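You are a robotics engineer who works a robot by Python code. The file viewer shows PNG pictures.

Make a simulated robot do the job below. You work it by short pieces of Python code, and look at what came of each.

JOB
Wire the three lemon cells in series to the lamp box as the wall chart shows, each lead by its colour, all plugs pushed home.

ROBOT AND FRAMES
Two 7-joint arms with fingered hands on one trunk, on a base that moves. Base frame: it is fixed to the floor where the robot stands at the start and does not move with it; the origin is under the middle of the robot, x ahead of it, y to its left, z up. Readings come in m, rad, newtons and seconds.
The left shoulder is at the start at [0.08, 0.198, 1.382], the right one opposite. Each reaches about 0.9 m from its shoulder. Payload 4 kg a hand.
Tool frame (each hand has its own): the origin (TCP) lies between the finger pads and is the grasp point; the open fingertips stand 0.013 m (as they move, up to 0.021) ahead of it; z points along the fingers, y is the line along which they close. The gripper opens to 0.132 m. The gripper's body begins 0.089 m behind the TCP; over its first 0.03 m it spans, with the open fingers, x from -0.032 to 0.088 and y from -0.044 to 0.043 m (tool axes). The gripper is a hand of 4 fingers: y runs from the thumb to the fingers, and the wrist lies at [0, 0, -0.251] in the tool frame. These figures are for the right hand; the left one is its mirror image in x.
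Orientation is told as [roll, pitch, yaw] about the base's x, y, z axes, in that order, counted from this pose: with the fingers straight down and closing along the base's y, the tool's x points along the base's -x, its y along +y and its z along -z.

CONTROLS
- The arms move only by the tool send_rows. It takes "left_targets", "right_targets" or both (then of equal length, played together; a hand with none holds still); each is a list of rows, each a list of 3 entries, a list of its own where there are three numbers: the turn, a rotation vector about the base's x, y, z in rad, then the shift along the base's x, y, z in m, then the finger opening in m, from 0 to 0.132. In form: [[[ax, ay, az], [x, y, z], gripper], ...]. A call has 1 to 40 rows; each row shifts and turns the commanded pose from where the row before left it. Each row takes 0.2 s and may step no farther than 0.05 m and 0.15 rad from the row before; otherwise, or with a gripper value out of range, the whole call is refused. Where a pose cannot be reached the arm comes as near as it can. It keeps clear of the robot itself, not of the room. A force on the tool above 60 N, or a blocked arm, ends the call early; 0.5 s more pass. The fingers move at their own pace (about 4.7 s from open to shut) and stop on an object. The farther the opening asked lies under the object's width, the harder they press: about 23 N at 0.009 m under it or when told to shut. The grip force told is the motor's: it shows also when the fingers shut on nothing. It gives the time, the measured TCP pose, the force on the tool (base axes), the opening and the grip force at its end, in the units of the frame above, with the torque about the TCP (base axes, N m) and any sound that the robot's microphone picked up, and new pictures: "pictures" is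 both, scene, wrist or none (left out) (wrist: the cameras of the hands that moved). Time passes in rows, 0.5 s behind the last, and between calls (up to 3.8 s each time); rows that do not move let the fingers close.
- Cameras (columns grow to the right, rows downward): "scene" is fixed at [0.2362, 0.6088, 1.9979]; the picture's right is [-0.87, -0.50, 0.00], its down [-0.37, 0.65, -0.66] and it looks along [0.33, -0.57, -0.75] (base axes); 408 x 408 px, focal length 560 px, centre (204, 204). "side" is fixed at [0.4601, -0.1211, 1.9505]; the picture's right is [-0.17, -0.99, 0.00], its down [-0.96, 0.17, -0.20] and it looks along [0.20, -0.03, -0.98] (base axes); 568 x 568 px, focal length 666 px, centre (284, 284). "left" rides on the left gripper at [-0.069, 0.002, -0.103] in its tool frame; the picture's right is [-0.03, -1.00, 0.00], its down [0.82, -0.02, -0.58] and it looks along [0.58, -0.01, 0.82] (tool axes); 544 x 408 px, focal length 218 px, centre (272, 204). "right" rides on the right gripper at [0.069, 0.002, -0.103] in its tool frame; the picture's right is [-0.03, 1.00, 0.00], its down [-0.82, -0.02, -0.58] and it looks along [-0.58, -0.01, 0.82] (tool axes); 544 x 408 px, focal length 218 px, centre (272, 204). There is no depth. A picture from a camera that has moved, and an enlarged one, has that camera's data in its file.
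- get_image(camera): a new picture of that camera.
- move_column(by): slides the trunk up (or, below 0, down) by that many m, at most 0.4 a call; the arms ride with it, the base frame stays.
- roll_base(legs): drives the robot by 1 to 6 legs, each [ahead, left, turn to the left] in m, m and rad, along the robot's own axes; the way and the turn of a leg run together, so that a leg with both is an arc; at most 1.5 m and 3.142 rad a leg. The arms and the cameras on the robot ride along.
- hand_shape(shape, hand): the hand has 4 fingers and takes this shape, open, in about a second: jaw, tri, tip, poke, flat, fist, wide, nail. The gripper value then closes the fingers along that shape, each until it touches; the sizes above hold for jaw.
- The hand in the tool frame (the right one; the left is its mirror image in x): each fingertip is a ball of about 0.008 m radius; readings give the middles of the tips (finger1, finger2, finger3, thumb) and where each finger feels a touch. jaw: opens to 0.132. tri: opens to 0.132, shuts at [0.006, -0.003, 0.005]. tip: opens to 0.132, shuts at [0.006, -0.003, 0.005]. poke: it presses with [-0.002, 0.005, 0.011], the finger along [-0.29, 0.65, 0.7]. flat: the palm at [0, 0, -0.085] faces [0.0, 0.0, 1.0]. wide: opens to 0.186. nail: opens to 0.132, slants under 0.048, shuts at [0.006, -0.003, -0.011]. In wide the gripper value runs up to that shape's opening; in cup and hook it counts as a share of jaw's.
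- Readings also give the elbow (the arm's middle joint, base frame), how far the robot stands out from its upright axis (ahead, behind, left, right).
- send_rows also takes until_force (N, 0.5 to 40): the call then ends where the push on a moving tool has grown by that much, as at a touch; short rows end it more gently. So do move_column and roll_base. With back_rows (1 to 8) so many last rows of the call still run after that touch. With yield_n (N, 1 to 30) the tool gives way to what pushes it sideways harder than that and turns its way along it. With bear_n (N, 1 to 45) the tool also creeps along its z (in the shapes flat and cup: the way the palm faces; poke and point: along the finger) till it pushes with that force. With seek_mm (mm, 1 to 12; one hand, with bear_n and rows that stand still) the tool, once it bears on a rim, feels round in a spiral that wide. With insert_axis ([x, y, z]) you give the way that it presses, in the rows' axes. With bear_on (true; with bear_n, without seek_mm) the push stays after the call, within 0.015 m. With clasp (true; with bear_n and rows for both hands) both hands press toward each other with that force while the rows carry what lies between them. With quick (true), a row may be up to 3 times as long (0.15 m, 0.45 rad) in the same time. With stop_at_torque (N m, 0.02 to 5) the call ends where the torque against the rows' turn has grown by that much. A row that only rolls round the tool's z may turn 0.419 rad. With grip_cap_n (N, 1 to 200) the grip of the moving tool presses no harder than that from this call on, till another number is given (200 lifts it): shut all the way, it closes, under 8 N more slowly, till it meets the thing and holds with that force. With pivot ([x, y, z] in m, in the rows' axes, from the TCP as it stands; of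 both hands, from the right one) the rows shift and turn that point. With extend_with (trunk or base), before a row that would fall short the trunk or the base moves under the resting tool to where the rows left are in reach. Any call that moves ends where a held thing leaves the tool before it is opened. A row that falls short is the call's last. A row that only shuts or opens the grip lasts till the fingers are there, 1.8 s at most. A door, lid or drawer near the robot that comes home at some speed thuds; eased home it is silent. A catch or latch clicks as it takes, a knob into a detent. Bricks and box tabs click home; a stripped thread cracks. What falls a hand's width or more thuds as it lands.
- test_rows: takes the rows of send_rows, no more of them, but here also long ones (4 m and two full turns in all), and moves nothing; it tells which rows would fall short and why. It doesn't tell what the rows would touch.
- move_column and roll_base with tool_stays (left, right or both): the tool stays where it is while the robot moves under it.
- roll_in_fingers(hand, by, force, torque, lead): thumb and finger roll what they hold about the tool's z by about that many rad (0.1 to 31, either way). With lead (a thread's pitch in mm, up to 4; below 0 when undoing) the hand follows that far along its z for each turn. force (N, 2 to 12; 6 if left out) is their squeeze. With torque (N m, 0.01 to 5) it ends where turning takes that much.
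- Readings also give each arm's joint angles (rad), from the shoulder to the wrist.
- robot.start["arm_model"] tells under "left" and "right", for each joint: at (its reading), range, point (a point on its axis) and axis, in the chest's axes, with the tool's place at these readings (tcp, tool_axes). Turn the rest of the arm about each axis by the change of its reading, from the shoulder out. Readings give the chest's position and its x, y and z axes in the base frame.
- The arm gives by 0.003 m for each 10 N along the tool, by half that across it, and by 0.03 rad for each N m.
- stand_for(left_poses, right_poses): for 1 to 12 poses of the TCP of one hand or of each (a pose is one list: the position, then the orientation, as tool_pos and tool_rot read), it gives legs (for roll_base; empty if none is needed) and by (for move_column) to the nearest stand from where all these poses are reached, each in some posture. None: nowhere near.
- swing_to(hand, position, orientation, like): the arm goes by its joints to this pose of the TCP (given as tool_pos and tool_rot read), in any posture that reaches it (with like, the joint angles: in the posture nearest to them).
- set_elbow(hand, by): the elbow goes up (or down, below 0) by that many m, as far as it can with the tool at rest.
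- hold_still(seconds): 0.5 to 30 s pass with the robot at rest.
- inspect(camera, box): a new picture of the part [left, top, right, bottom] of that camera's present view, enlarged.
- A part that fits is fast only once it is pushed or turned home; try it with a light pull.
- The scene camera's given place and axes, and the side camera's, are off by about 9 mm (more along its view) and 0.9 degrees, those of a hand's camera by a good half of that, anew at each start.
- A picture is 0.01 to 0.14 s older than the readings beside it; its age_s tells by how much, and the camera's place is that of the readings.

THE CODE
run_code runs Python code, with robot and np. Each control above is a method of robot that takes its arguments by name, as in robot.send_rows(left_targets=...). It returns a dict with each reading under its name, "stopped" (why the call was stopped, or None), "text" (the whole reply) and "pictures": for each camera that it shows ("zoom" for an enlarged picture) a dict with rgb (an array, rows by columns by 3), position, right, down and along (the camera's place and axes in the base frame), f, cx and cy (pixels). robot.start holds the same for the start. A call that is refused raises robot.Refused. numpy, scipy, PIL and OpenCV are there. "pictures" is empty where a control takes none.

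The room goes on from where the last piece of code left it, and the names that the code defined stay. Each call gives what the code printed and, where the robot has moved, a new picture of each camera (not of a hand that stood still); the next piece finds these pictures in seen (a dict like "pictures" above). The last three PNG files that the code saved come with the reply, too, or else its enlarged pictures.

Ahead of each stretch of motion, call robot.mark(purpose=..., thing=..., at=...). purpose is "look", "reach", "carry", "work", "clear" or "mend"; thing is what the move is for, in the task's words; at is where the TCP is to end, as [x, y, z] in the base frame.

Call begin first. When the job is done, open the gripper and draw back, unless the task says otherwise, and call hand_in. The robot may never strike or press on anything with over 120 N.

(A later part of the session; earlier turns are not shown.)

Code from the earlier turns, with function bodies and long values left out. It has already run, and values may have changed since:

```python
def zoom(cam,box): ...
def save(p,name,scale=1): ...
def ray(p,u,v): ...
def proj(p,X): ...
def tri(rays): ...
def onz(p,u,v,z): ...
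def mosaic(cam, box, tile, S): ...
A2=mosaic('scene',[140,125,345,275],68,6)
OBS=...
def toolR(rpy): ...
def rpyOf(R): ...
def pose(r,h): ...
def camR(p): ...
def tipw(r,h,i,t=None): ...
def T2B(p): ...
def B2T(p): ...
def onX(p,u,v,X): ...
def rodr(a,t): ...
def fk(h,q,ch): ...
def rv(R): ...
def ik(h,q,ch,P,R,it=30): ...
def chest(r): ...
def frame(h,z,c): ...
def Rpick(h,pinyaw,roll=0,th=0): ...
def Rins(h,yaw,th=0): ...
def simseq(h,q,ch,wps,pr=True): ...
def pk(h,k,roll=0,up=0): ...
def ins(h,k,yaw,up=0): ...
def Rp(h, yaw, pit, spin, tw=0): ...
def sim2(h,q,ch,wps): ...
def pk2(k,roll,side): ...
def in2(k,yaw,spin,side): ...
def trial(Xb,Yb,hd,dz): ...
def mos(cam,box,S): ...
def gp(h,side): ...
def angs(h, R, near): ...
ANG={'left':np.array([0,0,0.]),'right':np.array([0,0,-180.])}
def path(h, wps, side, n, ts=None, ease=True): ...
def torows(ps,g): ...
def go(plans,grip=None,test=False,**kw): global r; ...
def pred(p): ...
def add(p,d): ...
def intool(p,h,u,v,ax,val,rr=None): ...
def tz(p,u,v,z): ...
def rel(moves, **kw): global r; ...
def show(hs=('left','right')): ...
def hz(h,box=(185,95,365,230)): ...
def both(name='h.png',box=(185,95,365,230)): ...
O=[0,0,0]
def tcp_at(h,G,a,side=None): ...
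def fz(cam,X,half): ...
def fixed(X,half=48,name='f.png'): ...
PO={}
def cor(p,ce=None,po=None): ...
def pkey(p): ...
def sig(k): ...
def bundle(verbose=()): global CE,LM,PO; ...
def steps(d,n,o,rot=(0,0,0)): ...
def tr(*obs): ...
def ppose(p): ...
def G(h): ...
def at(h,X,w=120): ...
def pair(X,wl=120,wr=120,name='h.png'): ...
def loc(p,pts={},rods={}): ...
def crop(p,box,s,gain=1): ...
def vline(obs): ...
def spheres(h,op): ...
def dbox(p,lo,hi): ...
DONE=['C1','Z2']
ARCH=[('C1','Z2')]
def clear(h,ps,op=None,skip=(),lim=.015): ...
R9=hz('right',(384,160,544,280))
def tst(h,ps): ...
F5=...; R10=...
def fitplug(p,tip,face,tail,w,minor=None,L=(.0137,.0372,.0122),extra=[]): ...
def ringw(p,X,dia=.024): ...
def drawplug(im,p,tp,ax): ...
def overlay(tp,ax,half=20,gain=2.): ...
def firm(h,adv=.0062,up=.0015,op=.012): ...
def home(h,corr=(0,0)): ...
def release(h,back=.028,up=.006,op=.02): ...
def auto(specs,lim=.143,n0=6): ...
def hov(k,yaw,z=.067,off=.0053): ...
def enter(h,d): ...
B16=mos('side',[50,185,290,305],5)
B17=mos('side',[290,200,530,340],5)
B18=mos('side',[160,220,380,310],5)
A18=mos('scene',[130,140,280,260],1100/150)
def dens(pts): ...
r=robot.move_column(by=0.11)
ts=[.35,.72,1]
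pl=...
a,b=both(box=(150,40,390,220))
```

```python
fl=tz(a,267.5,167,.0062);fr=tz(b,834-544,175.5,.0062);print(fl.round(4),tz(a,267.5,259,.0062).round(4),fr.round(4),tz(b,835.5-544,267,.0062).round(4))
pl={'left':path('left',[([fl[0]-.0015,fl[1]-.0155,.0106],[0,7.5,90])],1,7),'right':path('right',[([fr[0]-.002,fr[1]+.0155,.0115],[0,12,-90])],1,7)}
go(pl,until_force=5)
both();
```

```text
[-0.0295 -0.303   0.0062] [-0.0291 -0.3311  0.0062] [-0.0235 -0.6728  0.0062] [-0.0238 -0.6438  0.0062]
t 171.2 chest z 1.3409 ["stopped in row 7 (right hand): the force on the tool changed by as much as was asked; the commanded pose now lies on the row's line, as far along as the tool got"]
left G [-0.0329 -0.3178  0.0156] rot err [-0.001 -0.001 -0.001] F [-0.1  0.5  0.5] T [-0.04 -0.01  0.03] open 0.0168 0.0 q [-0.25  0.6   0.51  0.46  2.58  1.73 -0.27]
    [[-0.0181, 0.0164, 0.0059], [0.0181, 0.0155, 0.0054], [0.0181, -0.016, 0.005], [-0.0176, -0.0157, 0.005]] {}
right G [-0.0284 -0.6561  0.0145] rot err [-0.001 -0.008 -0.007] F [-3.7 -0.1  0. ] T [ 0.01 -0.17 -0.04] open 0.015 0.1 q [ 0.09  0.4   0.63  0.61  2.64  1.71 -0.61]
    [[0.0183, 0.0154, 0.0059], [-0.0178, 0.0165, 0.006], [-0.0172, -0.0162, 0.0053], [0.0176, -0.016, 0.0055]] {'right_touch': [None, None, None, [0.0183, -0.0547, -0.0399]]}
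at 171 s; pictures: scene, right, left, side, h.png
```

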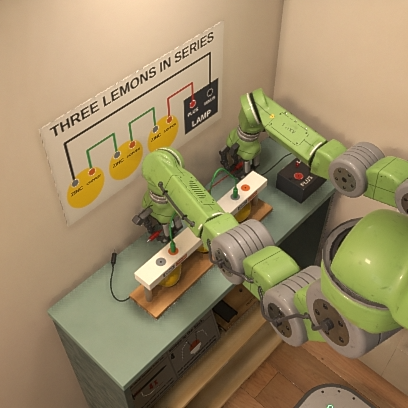

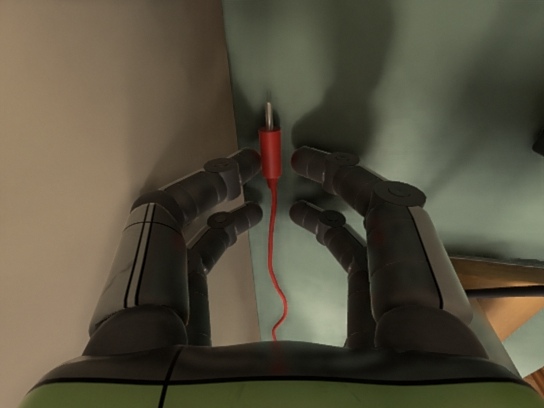

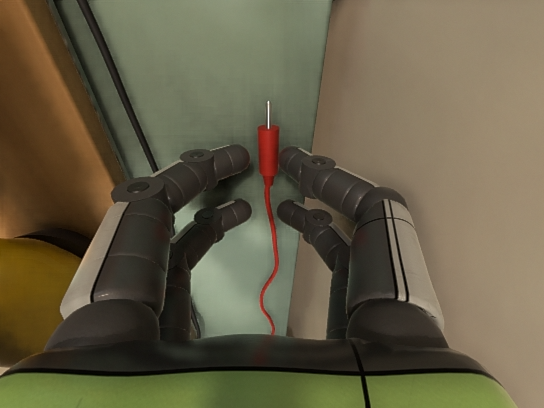

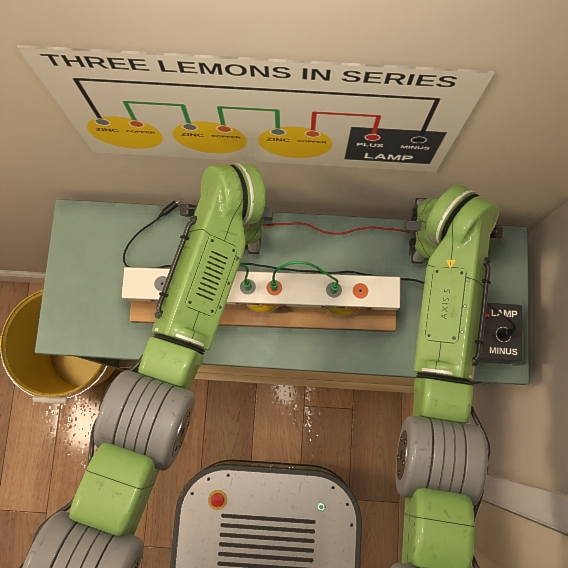

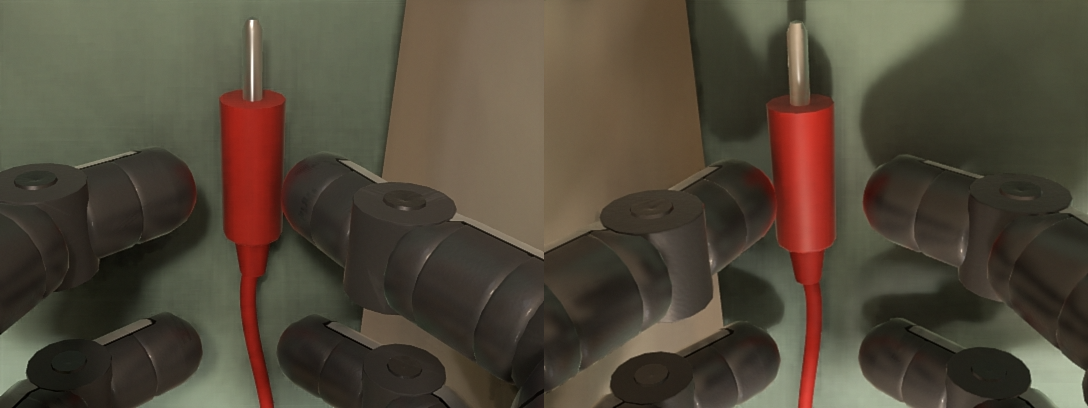

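```python
rel({'left':[([0,0,-.001],.013),([.0004,0,-.002],.013),([.0004,0,-.0018],.013)],
     'right':[([-.0008,-.0004,0],.013),([0,-.0004,-.0015],.013),([0,0,-.0015],.013)]})
both();
```

```text
t 172.3 chest z 1.3409 []
left G [-0.0319 -0.3181  0.0125] rot err [-0.001 -0.001 -0.001] F [-0.  -0.8  0.3] T [ 0.02  0.03 -0.01] open 0.0128 0.0 q [-0.25  0.6   0.5   0.46  2.58  1.72 -0.27]
    [[-0.0182, 0.0143, 0.0048], [0.0176, 0.0142, 0.0045], [0.0178, -0.0142, 0.0056], [-0.0176, -0.0145, 0.0051]] {'left_touch': [None, None, None, [-0.0187, -0.0076, 0.0097]]}
right G [-0.0286 -0.6582  0.0137] rot err [-0.002  0.    -0.006] F [ 0.7 -0.   1. ] T [ 0.01  0.05 -0.03] open 0.0127 0.1 q [ 0.09  0.41  0.62  0.61  2.64  1.71 -0.61]
    [[0.0184, 0.0139, 0.0049], [-0.0178, 0.0137, 0.005], [-0.0183, -0.0135, 0.0049], [0.0183, -0.0151, 0.0054]] {}
at 172 s; pictures: scene, left, side, h.png
```

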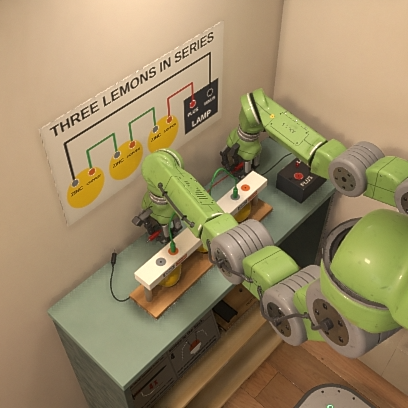

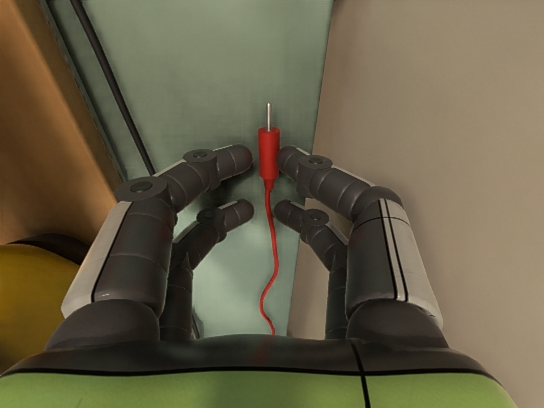

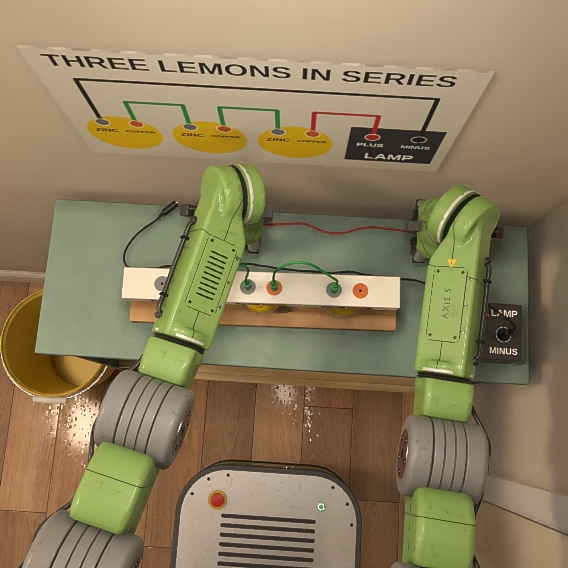

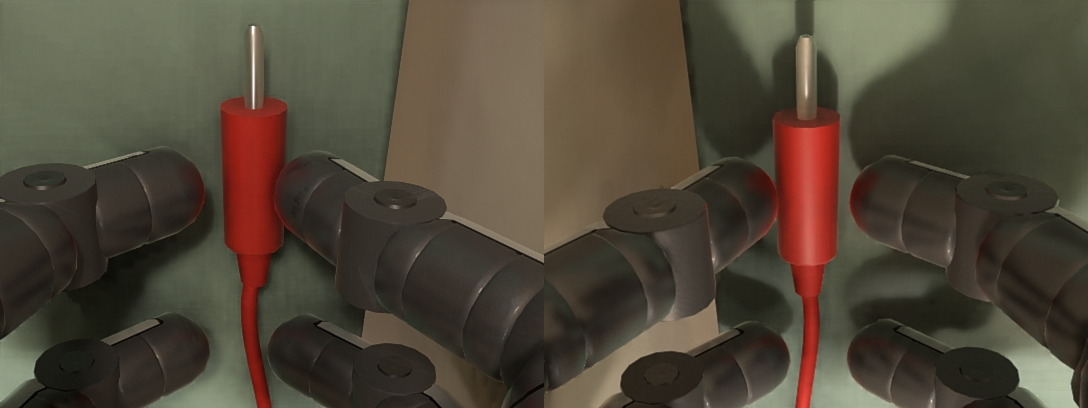

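```python
rel({'left':[([.0005,0,-.0012],.013),([.0004,0,-.0012],.013),(O,.013)],
     'right':[([.0003,.0003,-.0014],.013),([.0003,.0003,-.0014],.013),(O,.013)]})
both('g.png')
dz={h:float(np.clip(z-G(h)[2],-.0015,0))*(r[h+'_force'][2]<2) for h,z in (('left',.0100),('right',.0106))};print(dz)
rel({'left':[([.0005,0,dz['left']],.003),(O,.003),(O,.003)],'right':[([.001,0,dz['right']],.003),(O,.003),(O,.003)]})
both();
```

```text
t 173.4 chest z 1.3401 []
left G [-0.032  -0.3182  0.0115] rot err [-0.001  0.001 -0.001] F [-1.1  0.3  3.4] T [0.06 0.04 0.04] open 0.015 0.1 q [-0.25  0.62  0.48  0.45  2.59  1.7  -0.26]
    [[-0.0182, 0.0143, 0.0048], [0.0176, 0.0142, 0.0045], [0.0178, -0.0142, 0.0056], [-0.0186, -0.0137, 0.0053]] {'left_touch': [[-0.0194, 0.0132, 0.0135], None, None, [-0.0176, -0.0543, -0.0414]]}
right G [-0.0285 -0.6571  0.0108] rot err [-0.002  0.    -0.006] F [-0.5 -0.7  5.7] T [-0.03  0.09 -0.01] open 0.0122 0.1 q [ 0.09  0.42  0.61  0.6   2.64  1.7  -0.61]
    [[0.0184, 0.0139, 0.0049], [-0.0178, 0.0137, 0.005], [-0.0183, -0.0135, 0.0049], [0.0183, -0.0136, 0.0061]] {'right_touch': [[0.0177, 0.0112, 0.0136], [-0.0182, 0.0122, 0.0143], None, [0.0178, -0.0079, 0.009]]}
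{'left': -0.0, 'right': -0.0}
t 175.3 chest z 1.3409 []
left G [-0.0302 -0.3164  0.0101] rot err [-0.001 -0.001 -0.001] F [-0.1 -0.2  1.5] T [ 0.03 -0.    0.04] open 0.0051 5.3 q [-0.25  0.62  0.48  0.45  2.59  1.7  -0.26]
    [[-0.0178, 0.0115, 0.0048], [0.0175, 0.0071, 0.0031], [0.0175, -0.0056, 0.0031], [-0.0191, -0.0099, 0.0058]] {'left_mean force': [-0.55, 0.29, 2.72], 'left_touch': [[-0.0188, 0.0069, 0.0082], None, None, [-0.0195, -0.0052, 0.0079]]}
right G [-0.0271 -0.6573  0.0113] rot err [-0.004 -0.002 -0.006] F [-1.1 -0.1  4.1] T [-0.07 -0.03  0.  ] open 0.0081 5.2 q [ 0.09  0.42  0.61  0.6   2.64  1.7  -0.6 ]
    [[0.0182, 0.0098, 0.0039], [-0.0181, 0.0051, 0.0025], [-0.0179, -0.0065, 0.0014], [0.018, -0.0095, 0.0041]] {'right_mean force': [-1.07, -0.19, 3.26], 'right_touch': [[0.0193, 0.0064, 0.0065], None, None, [0.0177, -0.0049, 0.0062]]}
at 175 s; pictures: scene, right, left, side, g.png, h.png
```

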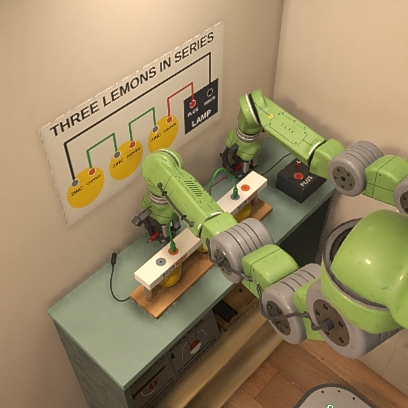

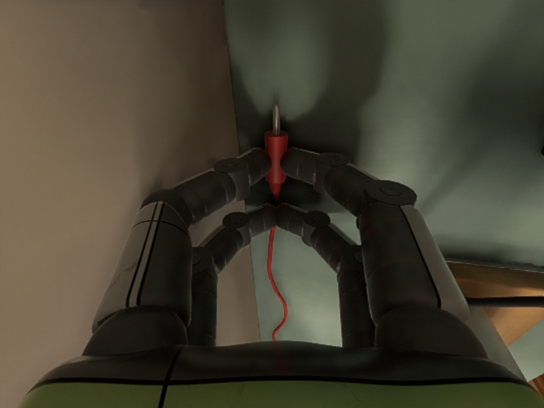

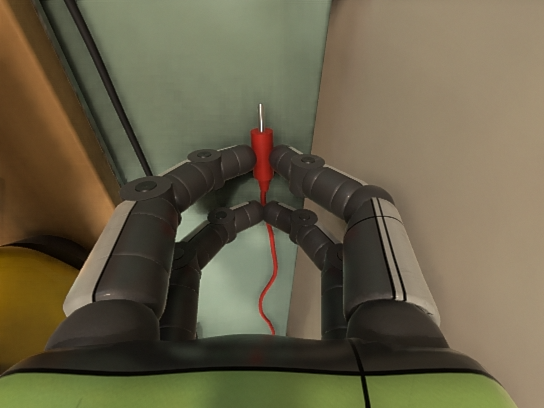

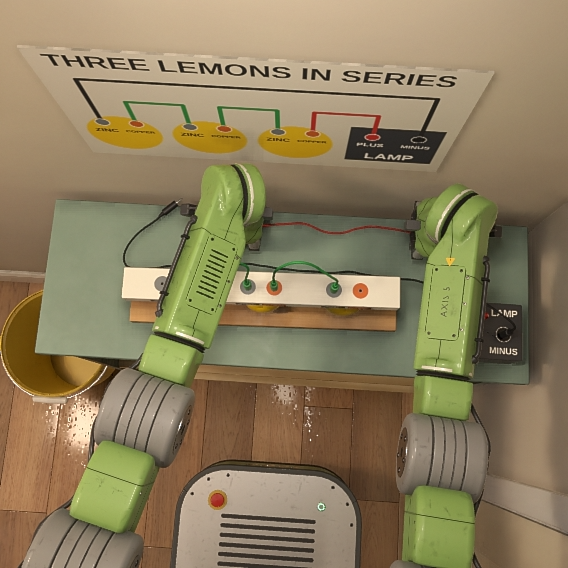

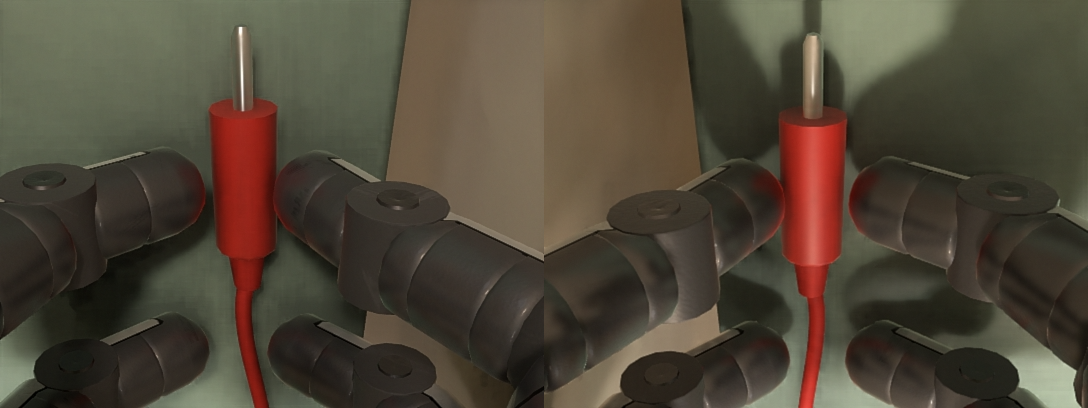

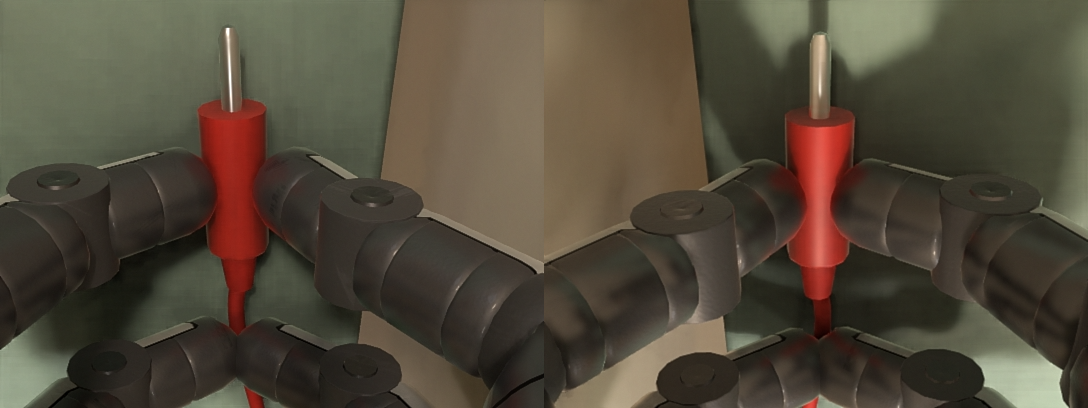

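```python
robot.mark(purpose='carry',thing='red lead',at=tcp_at('left',hov('C3',8,.026),[8,90,180]))
ts=[.6,1]
go({'left':path('left',[([-.048,-.318,.016],[0,7.5,90]),([-.054,-.32,.03],[0,7.5,90])],1,8,ts=ts),'right':path('right',[([-.047,-.6565,.017],[0,11,-90]),([-.054,-.656,.03],[0,10,-90])],1,8,ts=ts)})
both();
```

```text
t 177.3 chest z 1.3405 []
left G [-0.0536 -0.3219  0.0279] rot err [-0.003 -0.001 -0.001] F [0.5 0.1 1.2] T [-0.01 -0.02  0.  ] open 0.0045 4.0 q [-0.26  0.44  0.66  0.55  2.52  1.84 -0.31]
    [[-0.0178, 0.0115, 0.0048], [0.0175, 0.0071, 0.0031], [0.0187, -0.0066, 0.0029], [-0.0191, -0.0099, 0.0058]] {'left_touch': [[-0.0189, 0.0058, 0.0079], None, None, [-0.0188, -0.0043, 0.0077]]}
right G [-0.0525 -0.6573  0.0271] rot err [ 0.003 -0.003  0.001] F [-1.  -0.6  0.5] T [ 0.04  0.01 -0.01] open 0.0054 5.1 q [ 0.09  0.3   0.75  0.66  2.58  1.85 -0.68]
    [[0.0179, 0.0103, 0.0045], [-0.0181, 0.0063, 0.003], [-0.0178, -0.0063, 0.0047], [0.0179, -0.0114, 0.0048]] {'right_touch': [[0.0195, 0.0068, 0.0076], None, None, [0.0185, -0.005, 0.0084]]}
at 177 s; pictures: scene, right, left, side, h.png
```

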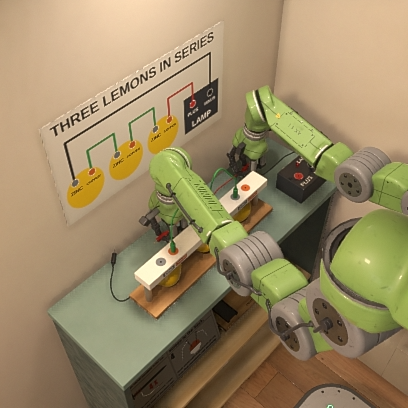

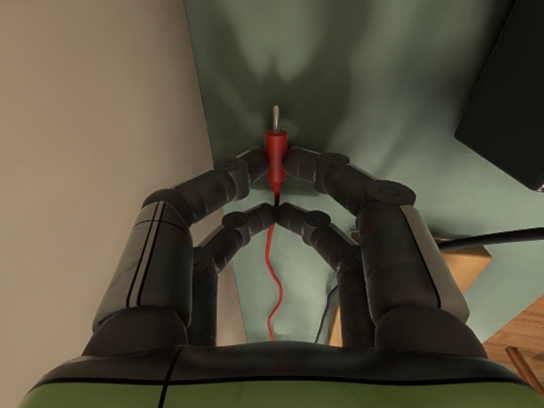

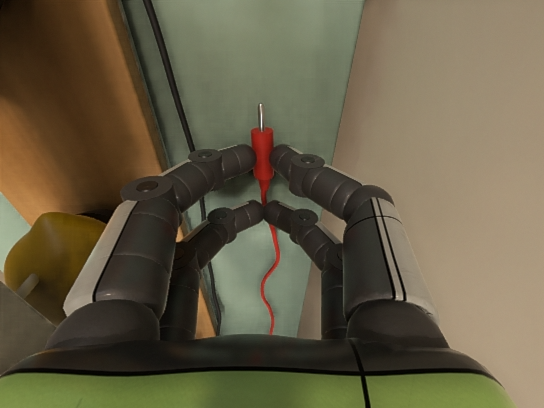

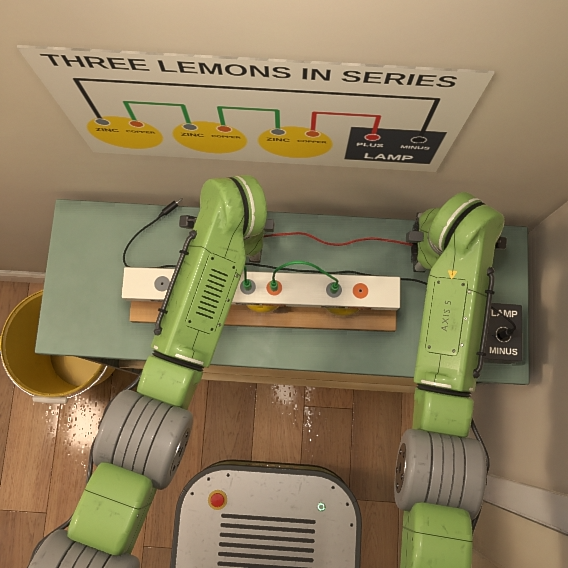

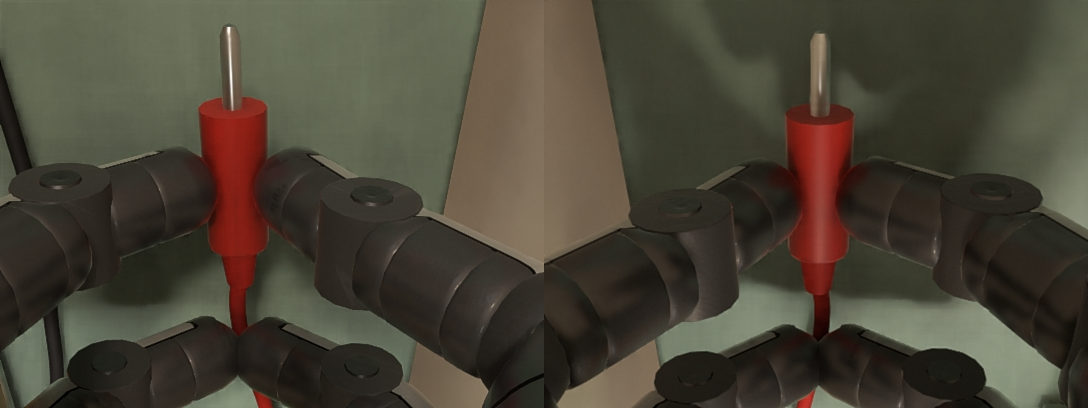

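```python
ts=[.27,.55,.8,1]
pl=auto({'left':([([-.066,-.36,.20],[0,17,96]),([-.095,-.46,.30],[-3,46,127]),([-.17,-.495,.305],[-6,76,164]),([-.215,-.495,.29],[-8,90,180])],ts),
         'right':([([-.068,-.665,.185],[-2,18,-94]),([-.11,-.69,.27],[-12,46,-120]),([-.175,-.695,.272],[-22,76,-161]),(hov('P',-25,.067+.13,.0058),[-25,90,-180])],ts)})
ok=min(clear(h,pl[h][0][2:]) for h in pl)
go(pl,test=True)
print(np.round([np.linalg.norm(a_[0]-b_[0]) for a_,b_ in zip(pl['left'][0],pl['right'][0])],3))
if ok>.003 and 'every row' in robot.test_rows(**{h+'_targets':torows(pl[h][0],.003) for h in pl})['text']:
    robot.mark(purpose='carry',thing='red lead, right plug to plus socket of the lamp box',at=tcp_at('right',hov('P',-25,.026),[-25,90,-180]))
    go(pl)
```

```text
rows 32
clear left {'C1Z2': (0.0108, 'fing', 6), 'C2Z3': (0.0087, 'fing', 8)}
clear right {}
max step 0.143 0.024 every row is in reach
left fingertips at the last pose, as now bent (base frame): [[0.572, -0.235, 1.141], [0.572, -0.229, 1.177], [0.577, -0.216, 1.177], [0.581, -0.215, 1.14]]
right fingertips at the last pose, as now bent (base frame): [[0.549, -0.41, 1.107], [0.545, -0.412, 1.144], [0.537, -0.423, 1.144], [0.536, -0.427, 1.108]]
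[0.299 0.299 0.297 0.295 0.292 0.288 0.284 0.279 0.275 0.27  0.264 0.256
 0.247 0.237 0.228 0.219 0.212 0.206 0.202 0.198 0.195 0.193 0.192 0.191
 0.191 0.192 0.194 0.196 0.197 0.198 0.199 0.2   0.2  ]
t 184.3 chest z 1.3378 []
left G [-0.218  -0.4934  0.2925] rot err [ 0.002  0.001 -0.002] F [-0.8  1.1 -0.1] T [-0.01 -0.   -0.01] open 0.0046 4.0 q [-1.06 -0.36  0.66  1.83  1.61  1.22  2.14]
    [[-0.0182, 0.0111, 0.0054], [0.0175, 0.0071, 0.0031], [0.0182, -0.0077, 0.0036], [-0.0189, -0.0112, 0.0057]] {'left_touch': [[-0.0183, 0.0054, 0.0083], None, None, [-0.019, -0.0061, 0.0088]]}
right G [-0.2053 -0.6896  0.2575] rot err [0.    0.006 0.007] F [ 0.5 -0.3  0.4] T [-0.01  0.03  0.01] open 0.0054 4.8 q [-0.03 -0.63  0.35  2.29  2.1   0.73  2.13]
    [[0.0179, 0.0103, 0.0045], [-0.0181, 0.0063, 0.003], [-0.0178, -0.0063, 0.0047], [0.0179, -0.0114, 0.0048]] {'right_touch': [[0.0184, 0.0056, 0.009], None, None, [0.0184, -0.0047, 0.0085]]}
at 184 s; pictures: scene, right, left, side
```

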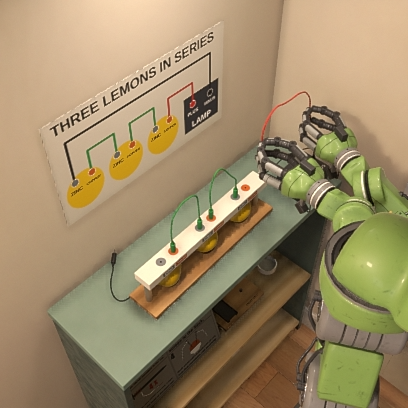

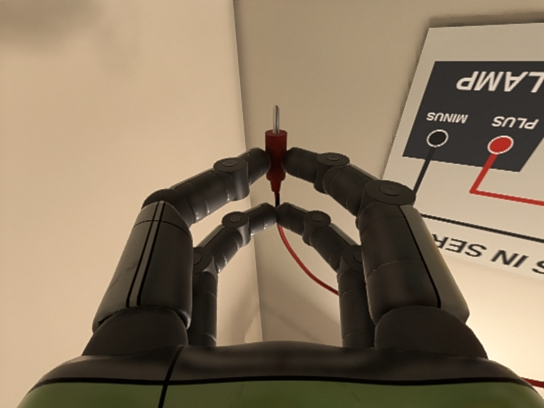

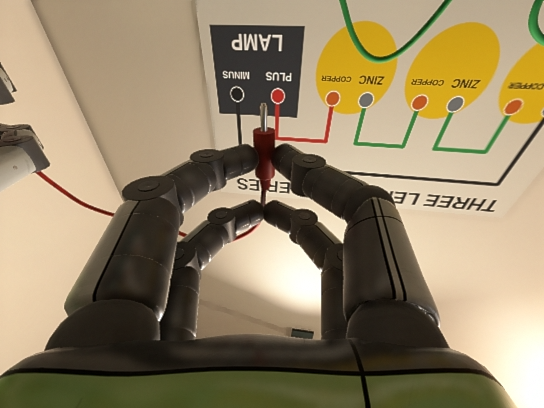

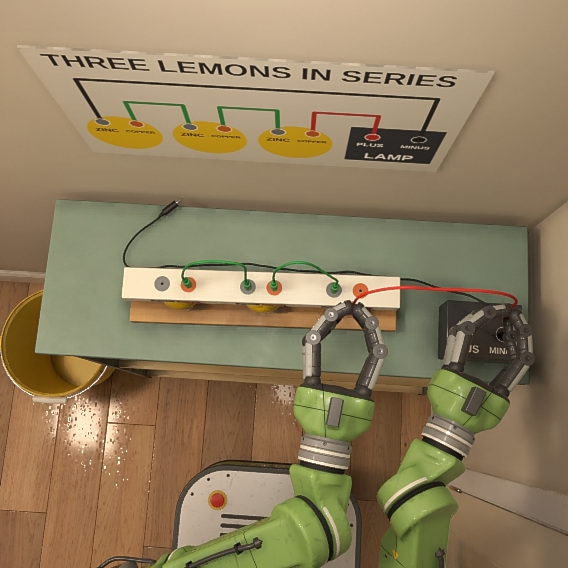

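```python
r=robot.move_column(by=-0.129);show()
Pq=B2T(LM['P'])
P_,R_=pose(r,'right');print(tst('right',[(P_-[0,0,z],R_) for z in (0,.02,.04,.055,.068)]))
R20=mos('right',[100,0,380,210],5);save(R20,'r.png');pred(R20)
F6=overlay(Pq+[0,0,.038],np.array([0,0,1.]),half=24,gain=1.4)
```

```text
t 186.3 chest z 1.2112 []
left G [-0.2175 -0.4942  0.163 ] rot err [0.001 0.    0.   ] F [ 0.2 -0.1  0. ] T [-0.05  0.04 -0.01] open 0.0049 4.9 q [-1.06 -0.35  0.62  1.85  1.61  1.22  2.14]
    [[-0.0182, 0.0111, 0.0054], [0.0182, 0.007, 0.0032], [0.0183, -0.006, 0.004], [-0.0189, -0.0112, 0.0057]] {'left_touch': [[-0.0194, 0.0057, 0.0084], None, None, [-0.0185, -0.0067, 0.0078]]}
right G [-0.2042 -0.6919  0.1284] rot err [0.    0.004 0.008] F [-0.   0.6 -1.1] T [-0.01  0.03 -0.02] open 0.0054 5.4 q [-0.03 -0.62  0.33  2.3   2.1   0.72  2.14]
    [[0.0179, 0.0103, 0.0045], [-0.0181, 0.0063, 0.003], [-0.0178, -0.0063, 0.0047], [0.0179, -0.0114, 0.0048]] {'right_touch': [[0.0188, 0.0066, 0.0076], None, None, [0.0179, -0.0048, 0.0077]]}
every row is in reach
right {'M': [319.0, 50.0], 'boxBL': [1289.0, 4.0], 'boxBR': [428.0, 88.0]}
at 186 s; pictures: scene, right, left, side, r.png, f.png
```

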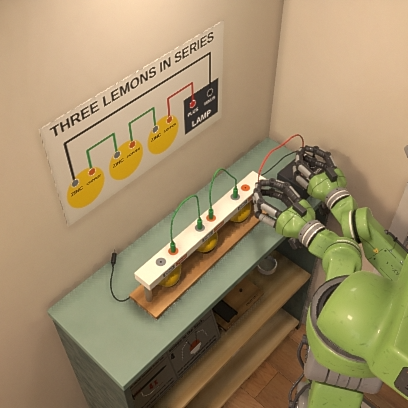

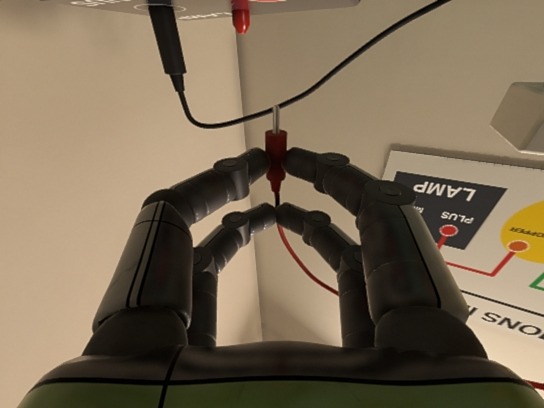

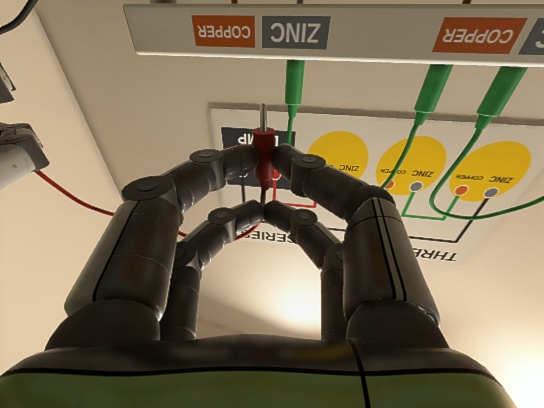

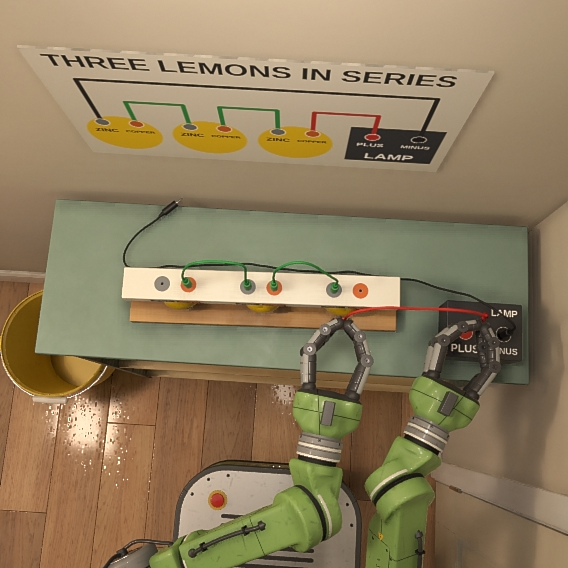

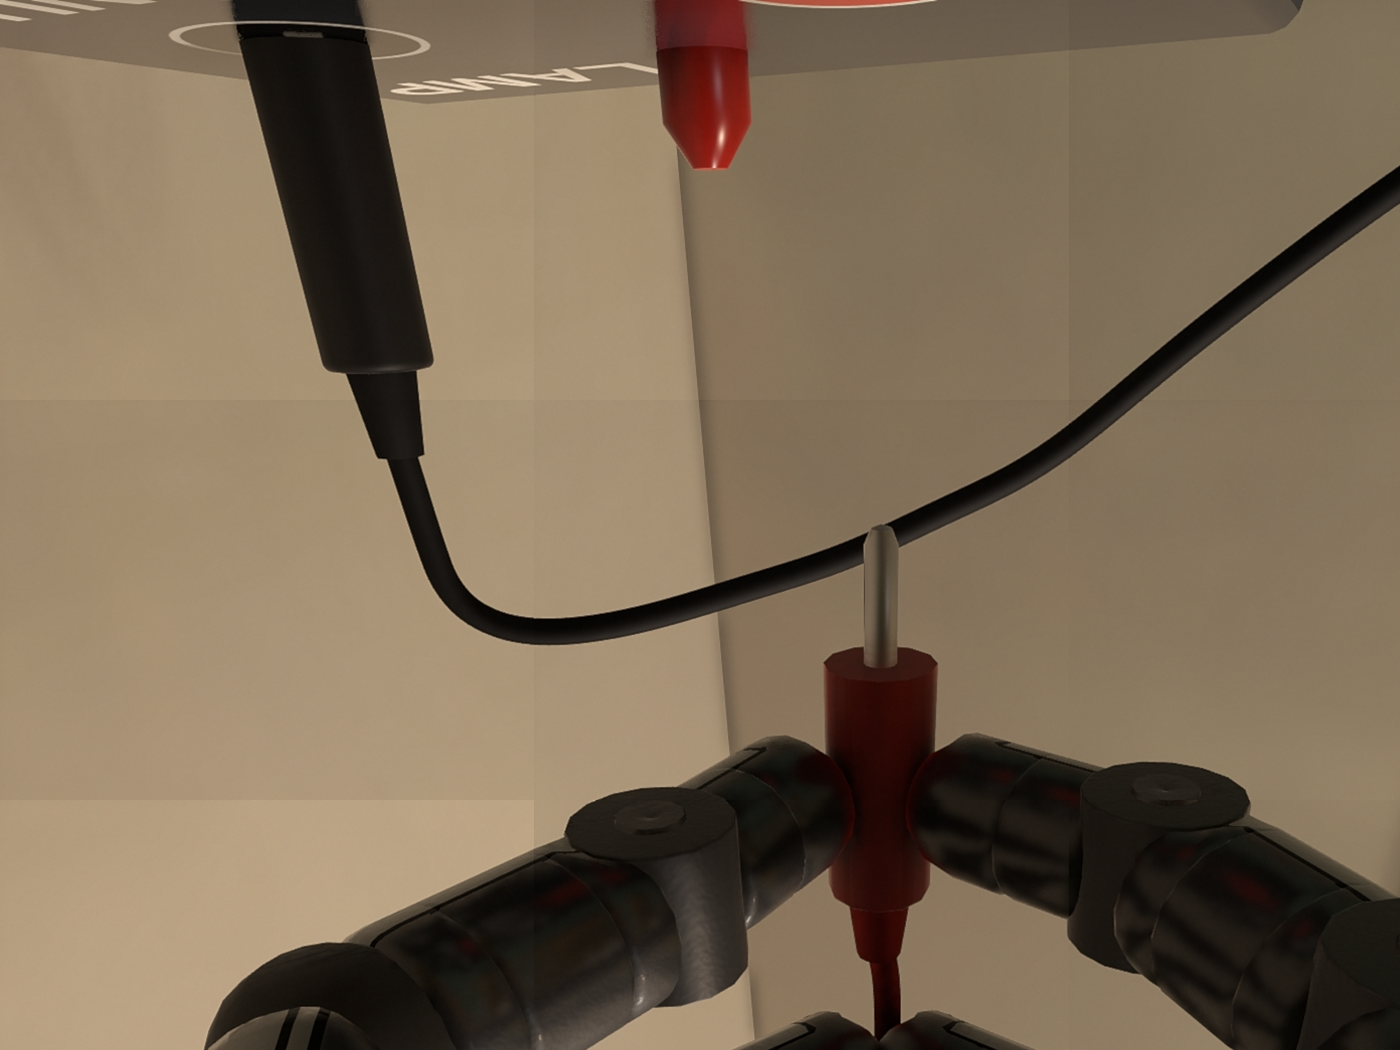

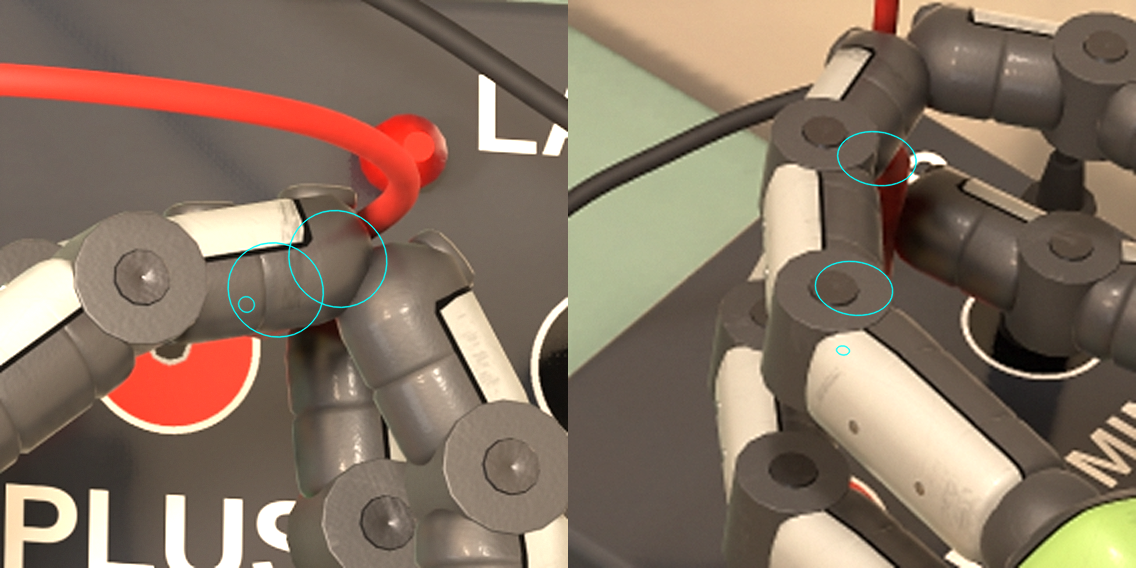

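```python
R21=hz('right',(400,190,536,292));save(R21,'h.png')
OBS['aLED']=[(F6[0],420,147),(F5[0],102,174),(A2,947.5,227.5),(R9,291,259),(R10,918.5,163),(R20,711,168)]
add(R10,{'M':(451,22)});add(R20,{'M':(304,38.5)})
bundle(['P','M','aLED'])
print(PO[pkey(R10)].round(4),PO[pkey(R20)].round(4),ringw(R10,LM['M'],.0243),(299,602),ringw(R20,LM['M'],.0243),(169,431))
fitplug(R10,(480.5,528),(480,666.5),(476,957),114,33)
tp,ax=fitplug(R20,(881.5,527),(881,664),(878,956),113.5,34)
Pq=B2T(LM['P']);print(Pq.round(4),(Pq-tp).round(4))
for s,c in (((143,277),(838,289)),((386,521),(1070,246)),((511,466),(1106,45))): pass
```

```text
bad []
scene [-0.0081 -0.0026  0.007   0.     -0.002   0.0046] [0.002  0.0019 0.0012 0.0014 0.0014 0.0011]
side [ 0.0049 -0.0026 -0.0028 -0.0048 -0.0067  0.0026] [0.0015 0.0019 0.0007 0.0018 0.0014 0.0009]
left [ 0.0039  0.0026 -0.004  -0.0067  0.0024  0.004 ] [0.0004 0.0004 0.0004 0.0018 0.0017 0.0016]
right [-0.0027  0.0026 -0.0049  0.0004  0.0039 -0.0073] [0.0003 0.0004 0.0003 0.0016 0.0012 0.0011]
P [-0.1986 -0.6955  0.0602] [0.0004 0.0004 0.0004]
M [-0.1988 -0.7555  0.0601] [0.0004 0.0005 0.0004]
aLED [-0.1719 -0.7256  0.0699] [0.0004 0.0004 0.0004]
[ 0.0002 -0.0004  0.0007  0.0003 -0.0012 -0.0003] [ 0.0007 -0.0001  0.     -0.0007  0.0003  0.0004] (np.float64(302.3), np.float64(604.4)) (299, 602) (np.float64(169.3), np.float64(432.2)) (169, 431)
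tip [-0.198  -0.7534  0.0983] face [-0.1982 -0.7536  0.112 ] axis [-0.014 -0.009  1.   ] res [ 0.3  0.3 -0.3 -0.8  0.1  0.8 -0.8  1. ]
tip [-0.1998 -0.692   0.1009] face [-0.1999 -0.6922  0.1146] axis [-0.004 -0.011  1.   ] res [ 0.2 -0.  -0.2 -0.2  0.1  0.4 -0.5  0.5]
[-0.1986 -0.6955  0.0602] [ 0.0013 -0.0035 -0.0407]
at 186 s; pictures: h.png
```

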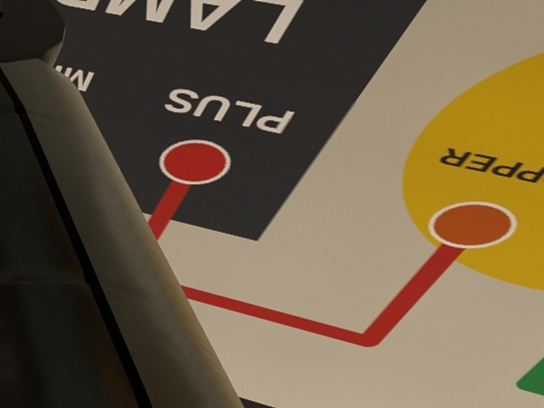

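```python
F7=F6
rel({'right':steps([.0007,-.0031,-.036],6,.003,[0,0,-.004])})
F6=overlay(Pq+[0,0,.005],np.array([0,0,1.]),half=24,gain=1.4)
R22=mos('right',[100,60,380,240],4);save(R22,'r.png');pred(R22)
print(tr((F7[0],143,277),(F7[1],838,289)),tr((F7[0],511,466),(F7[1],1106,45)),tr((F7[0],386,521),(F7[1],1070,246)),tr((F7[0],143,277),(F7[1],823,132)))
print(B2T(ppose(R22)[0])-B2T(ppose(R20)[0]))
```

```text
t 188.0 chest z 1.2111 []
right G [-0.2046 -0.694   0.0934] rot err [ 0.     0.007 -0.   ] F [ 0.2 -0.1  0.4] T [0.02 0.04 0.02] open 0.0054 5.0 q [-0.02 -0.6   0.24  2.24  1.98  0.64  2.33]
    [[0.0179, 0.0103, 0.0045], [-0.0181, 0.0063, 0.003], [-0.0178, -0.0063, 0.0047], [0.0179, -0.0114, 0.0048]] {'right_touch': [[0.019, 0.0065, 0.008], None, None, [0.0183, -0.0045, 0.0082]]}
right {'P': [708.0, 157.0], 'M': [337.0, 131.0], 'boxFL': [838.0, 220.0], 'boxBL': [1007.0, 89.0], 'boxBR': [397.0, 74.0], 'aLED': [607.0, 183.0]}
(array([-0.2035, -0.6756,  0.1304]), array([0.0032, 0.0032])) (array([-0.2276, -0.7061,  0.1751]), array([0.0001, 0.0001])) (array([-0.2303, -0.7022,  0.1376]), array([0.0001, 0.0001])) (array([-0.2075, -0.6628,  0.1743]), array([0.0001, 0.0001]))
[ 0.00230899 -0.00380756 -0.03777298]
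at 188 s; pictures: scene, right, left, side, f.png, r.png
```

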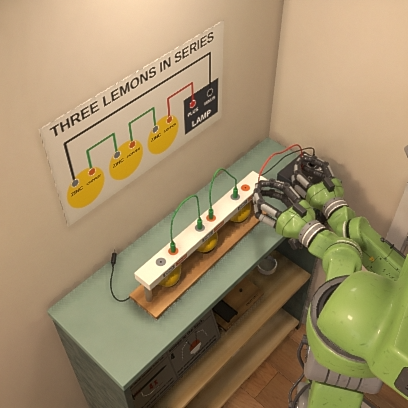

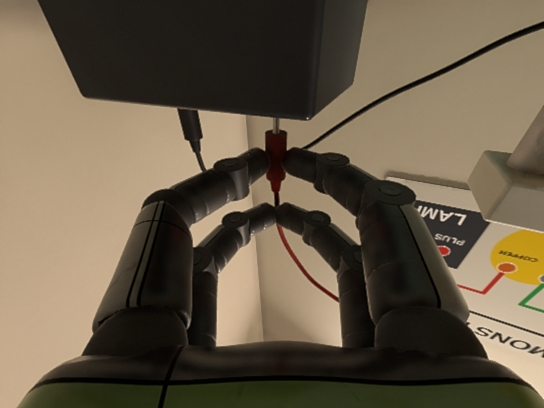

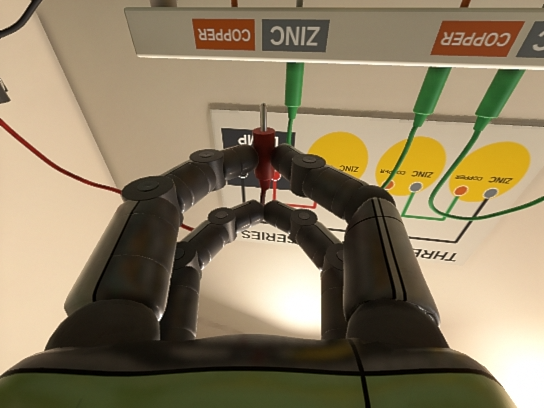

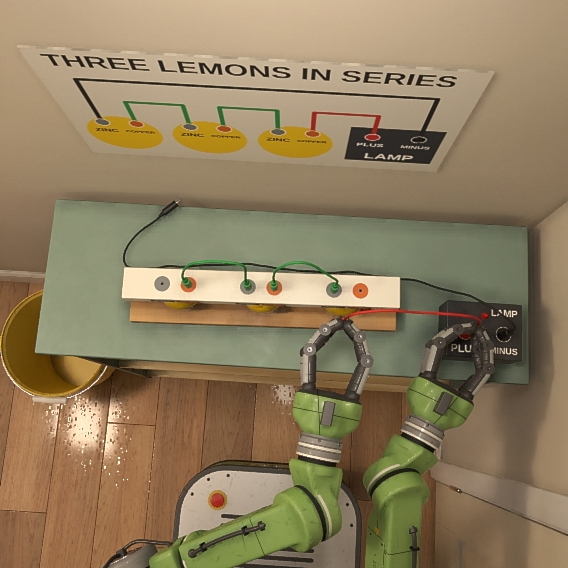

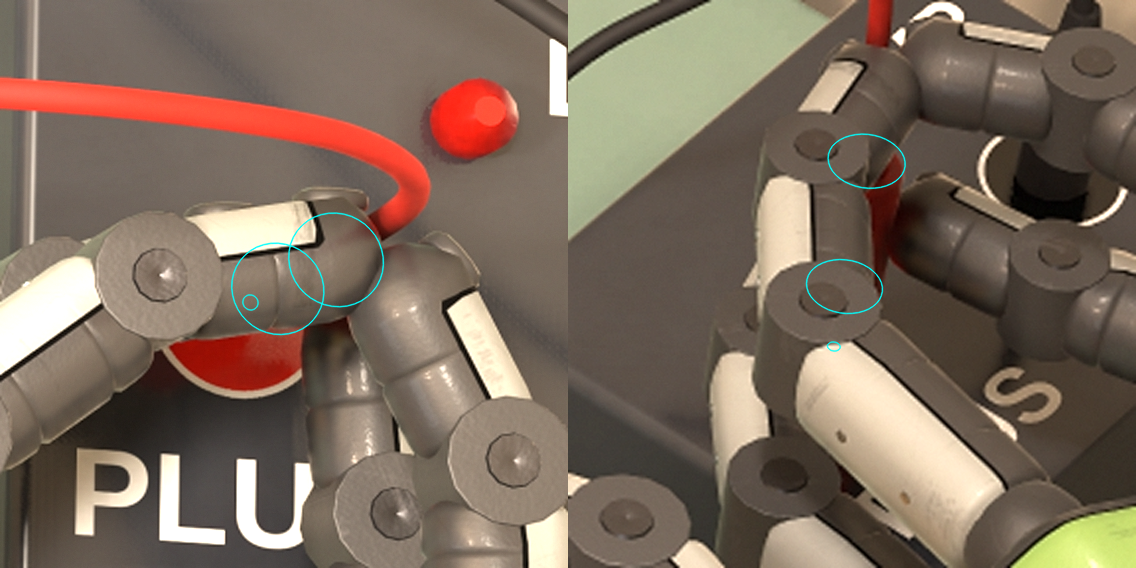

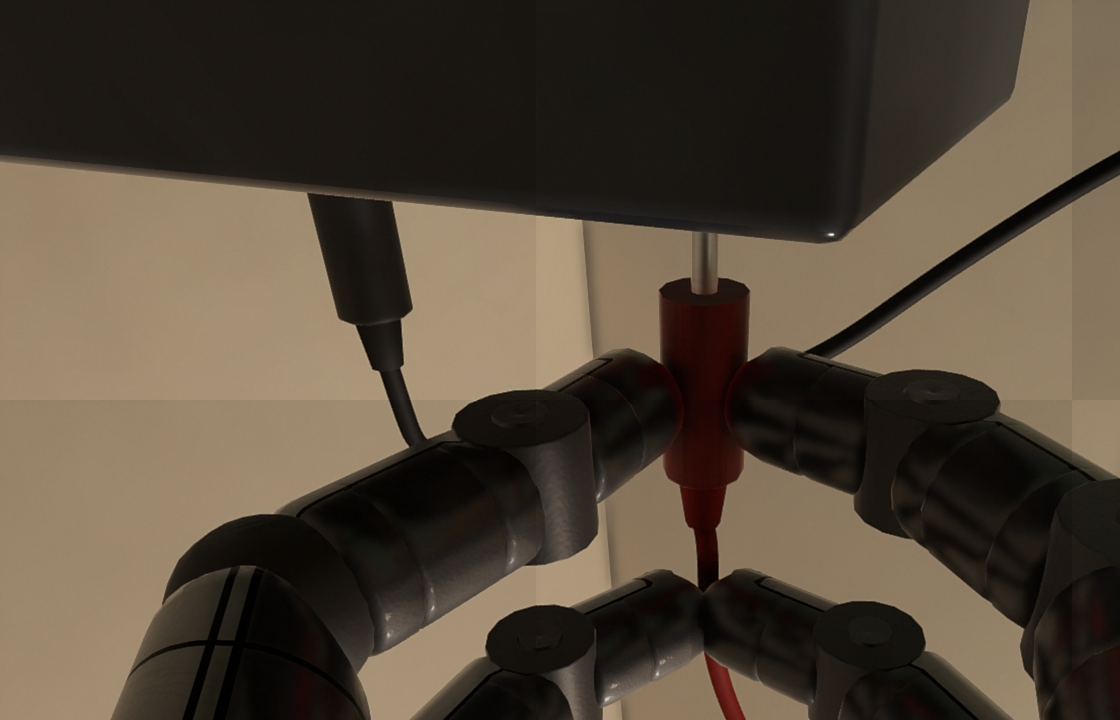

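```python
b0_=np.array([tr((F7[0],*s),(F7[1],*c))[0] for s,c in (((511,466),(1106,45)),((386,521),(1070,246)),((143,277),(823,132)))])
b1_=np.array([tr((F6[0],*s),(F6[1],*c))[0] for s,c in (((513,459),(1093,61)),((395,513),(1060,254)),((160,274),(816,144)))])
print(b1_-b0_)
tp2=tp+[.0006,-.0003,0]+(b1_-b0_).mean(0)+[0,-.0001,0];d=Pq-tp2;print(d)
if np.abs(d[:2]).max()<.002:
    robot.mark(purpose='work',thing='red plug into plus socket',at=tcp_at('right',Pq+[0,0,.015],[-25,90,-180]))
    enter('right',d+[0,0,.0007])
    F6=overlay(Pq+[0,0,-.004],np.array([0,0,1.]),half=24,gain=1.4)
    b=hz('right');save(b,'h.png')
```

```text
[[ 0.001  -0.0029 -0.0374]
 [ 0.0006 -0.0026 -0.0368]
 [ 0.0011 -0.0028 -0.0367]]
[-0.00023282 -0.00030421 -0.00372765]
t 189.7 chest z 1.2112 []
right G [-0.205  -0.6951  0.0843] rot err [-0.001  0.004 -0.001] F [0.1 0.2 2.2] T [ 0.03 -0.02 -0.02] open 0.0054 5.0 q [-0.02 -0.59  0.22  2.23  1.95  0.62  2.38]
    [[0.0179, 0.0103, 0.0045], [-0.0181, 0.0063, 0.003], [-0.0178, -0.0063, 0.0047], [0.0186, -0.0105, 0.0045]] {'right_touch': [[0.0188, 0.0067, 0.0076], None, None, [0.0177, -0.0048, 0.0078]]}
at 190 s; pictures: scene, right, left, side, f.png, h.png
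```

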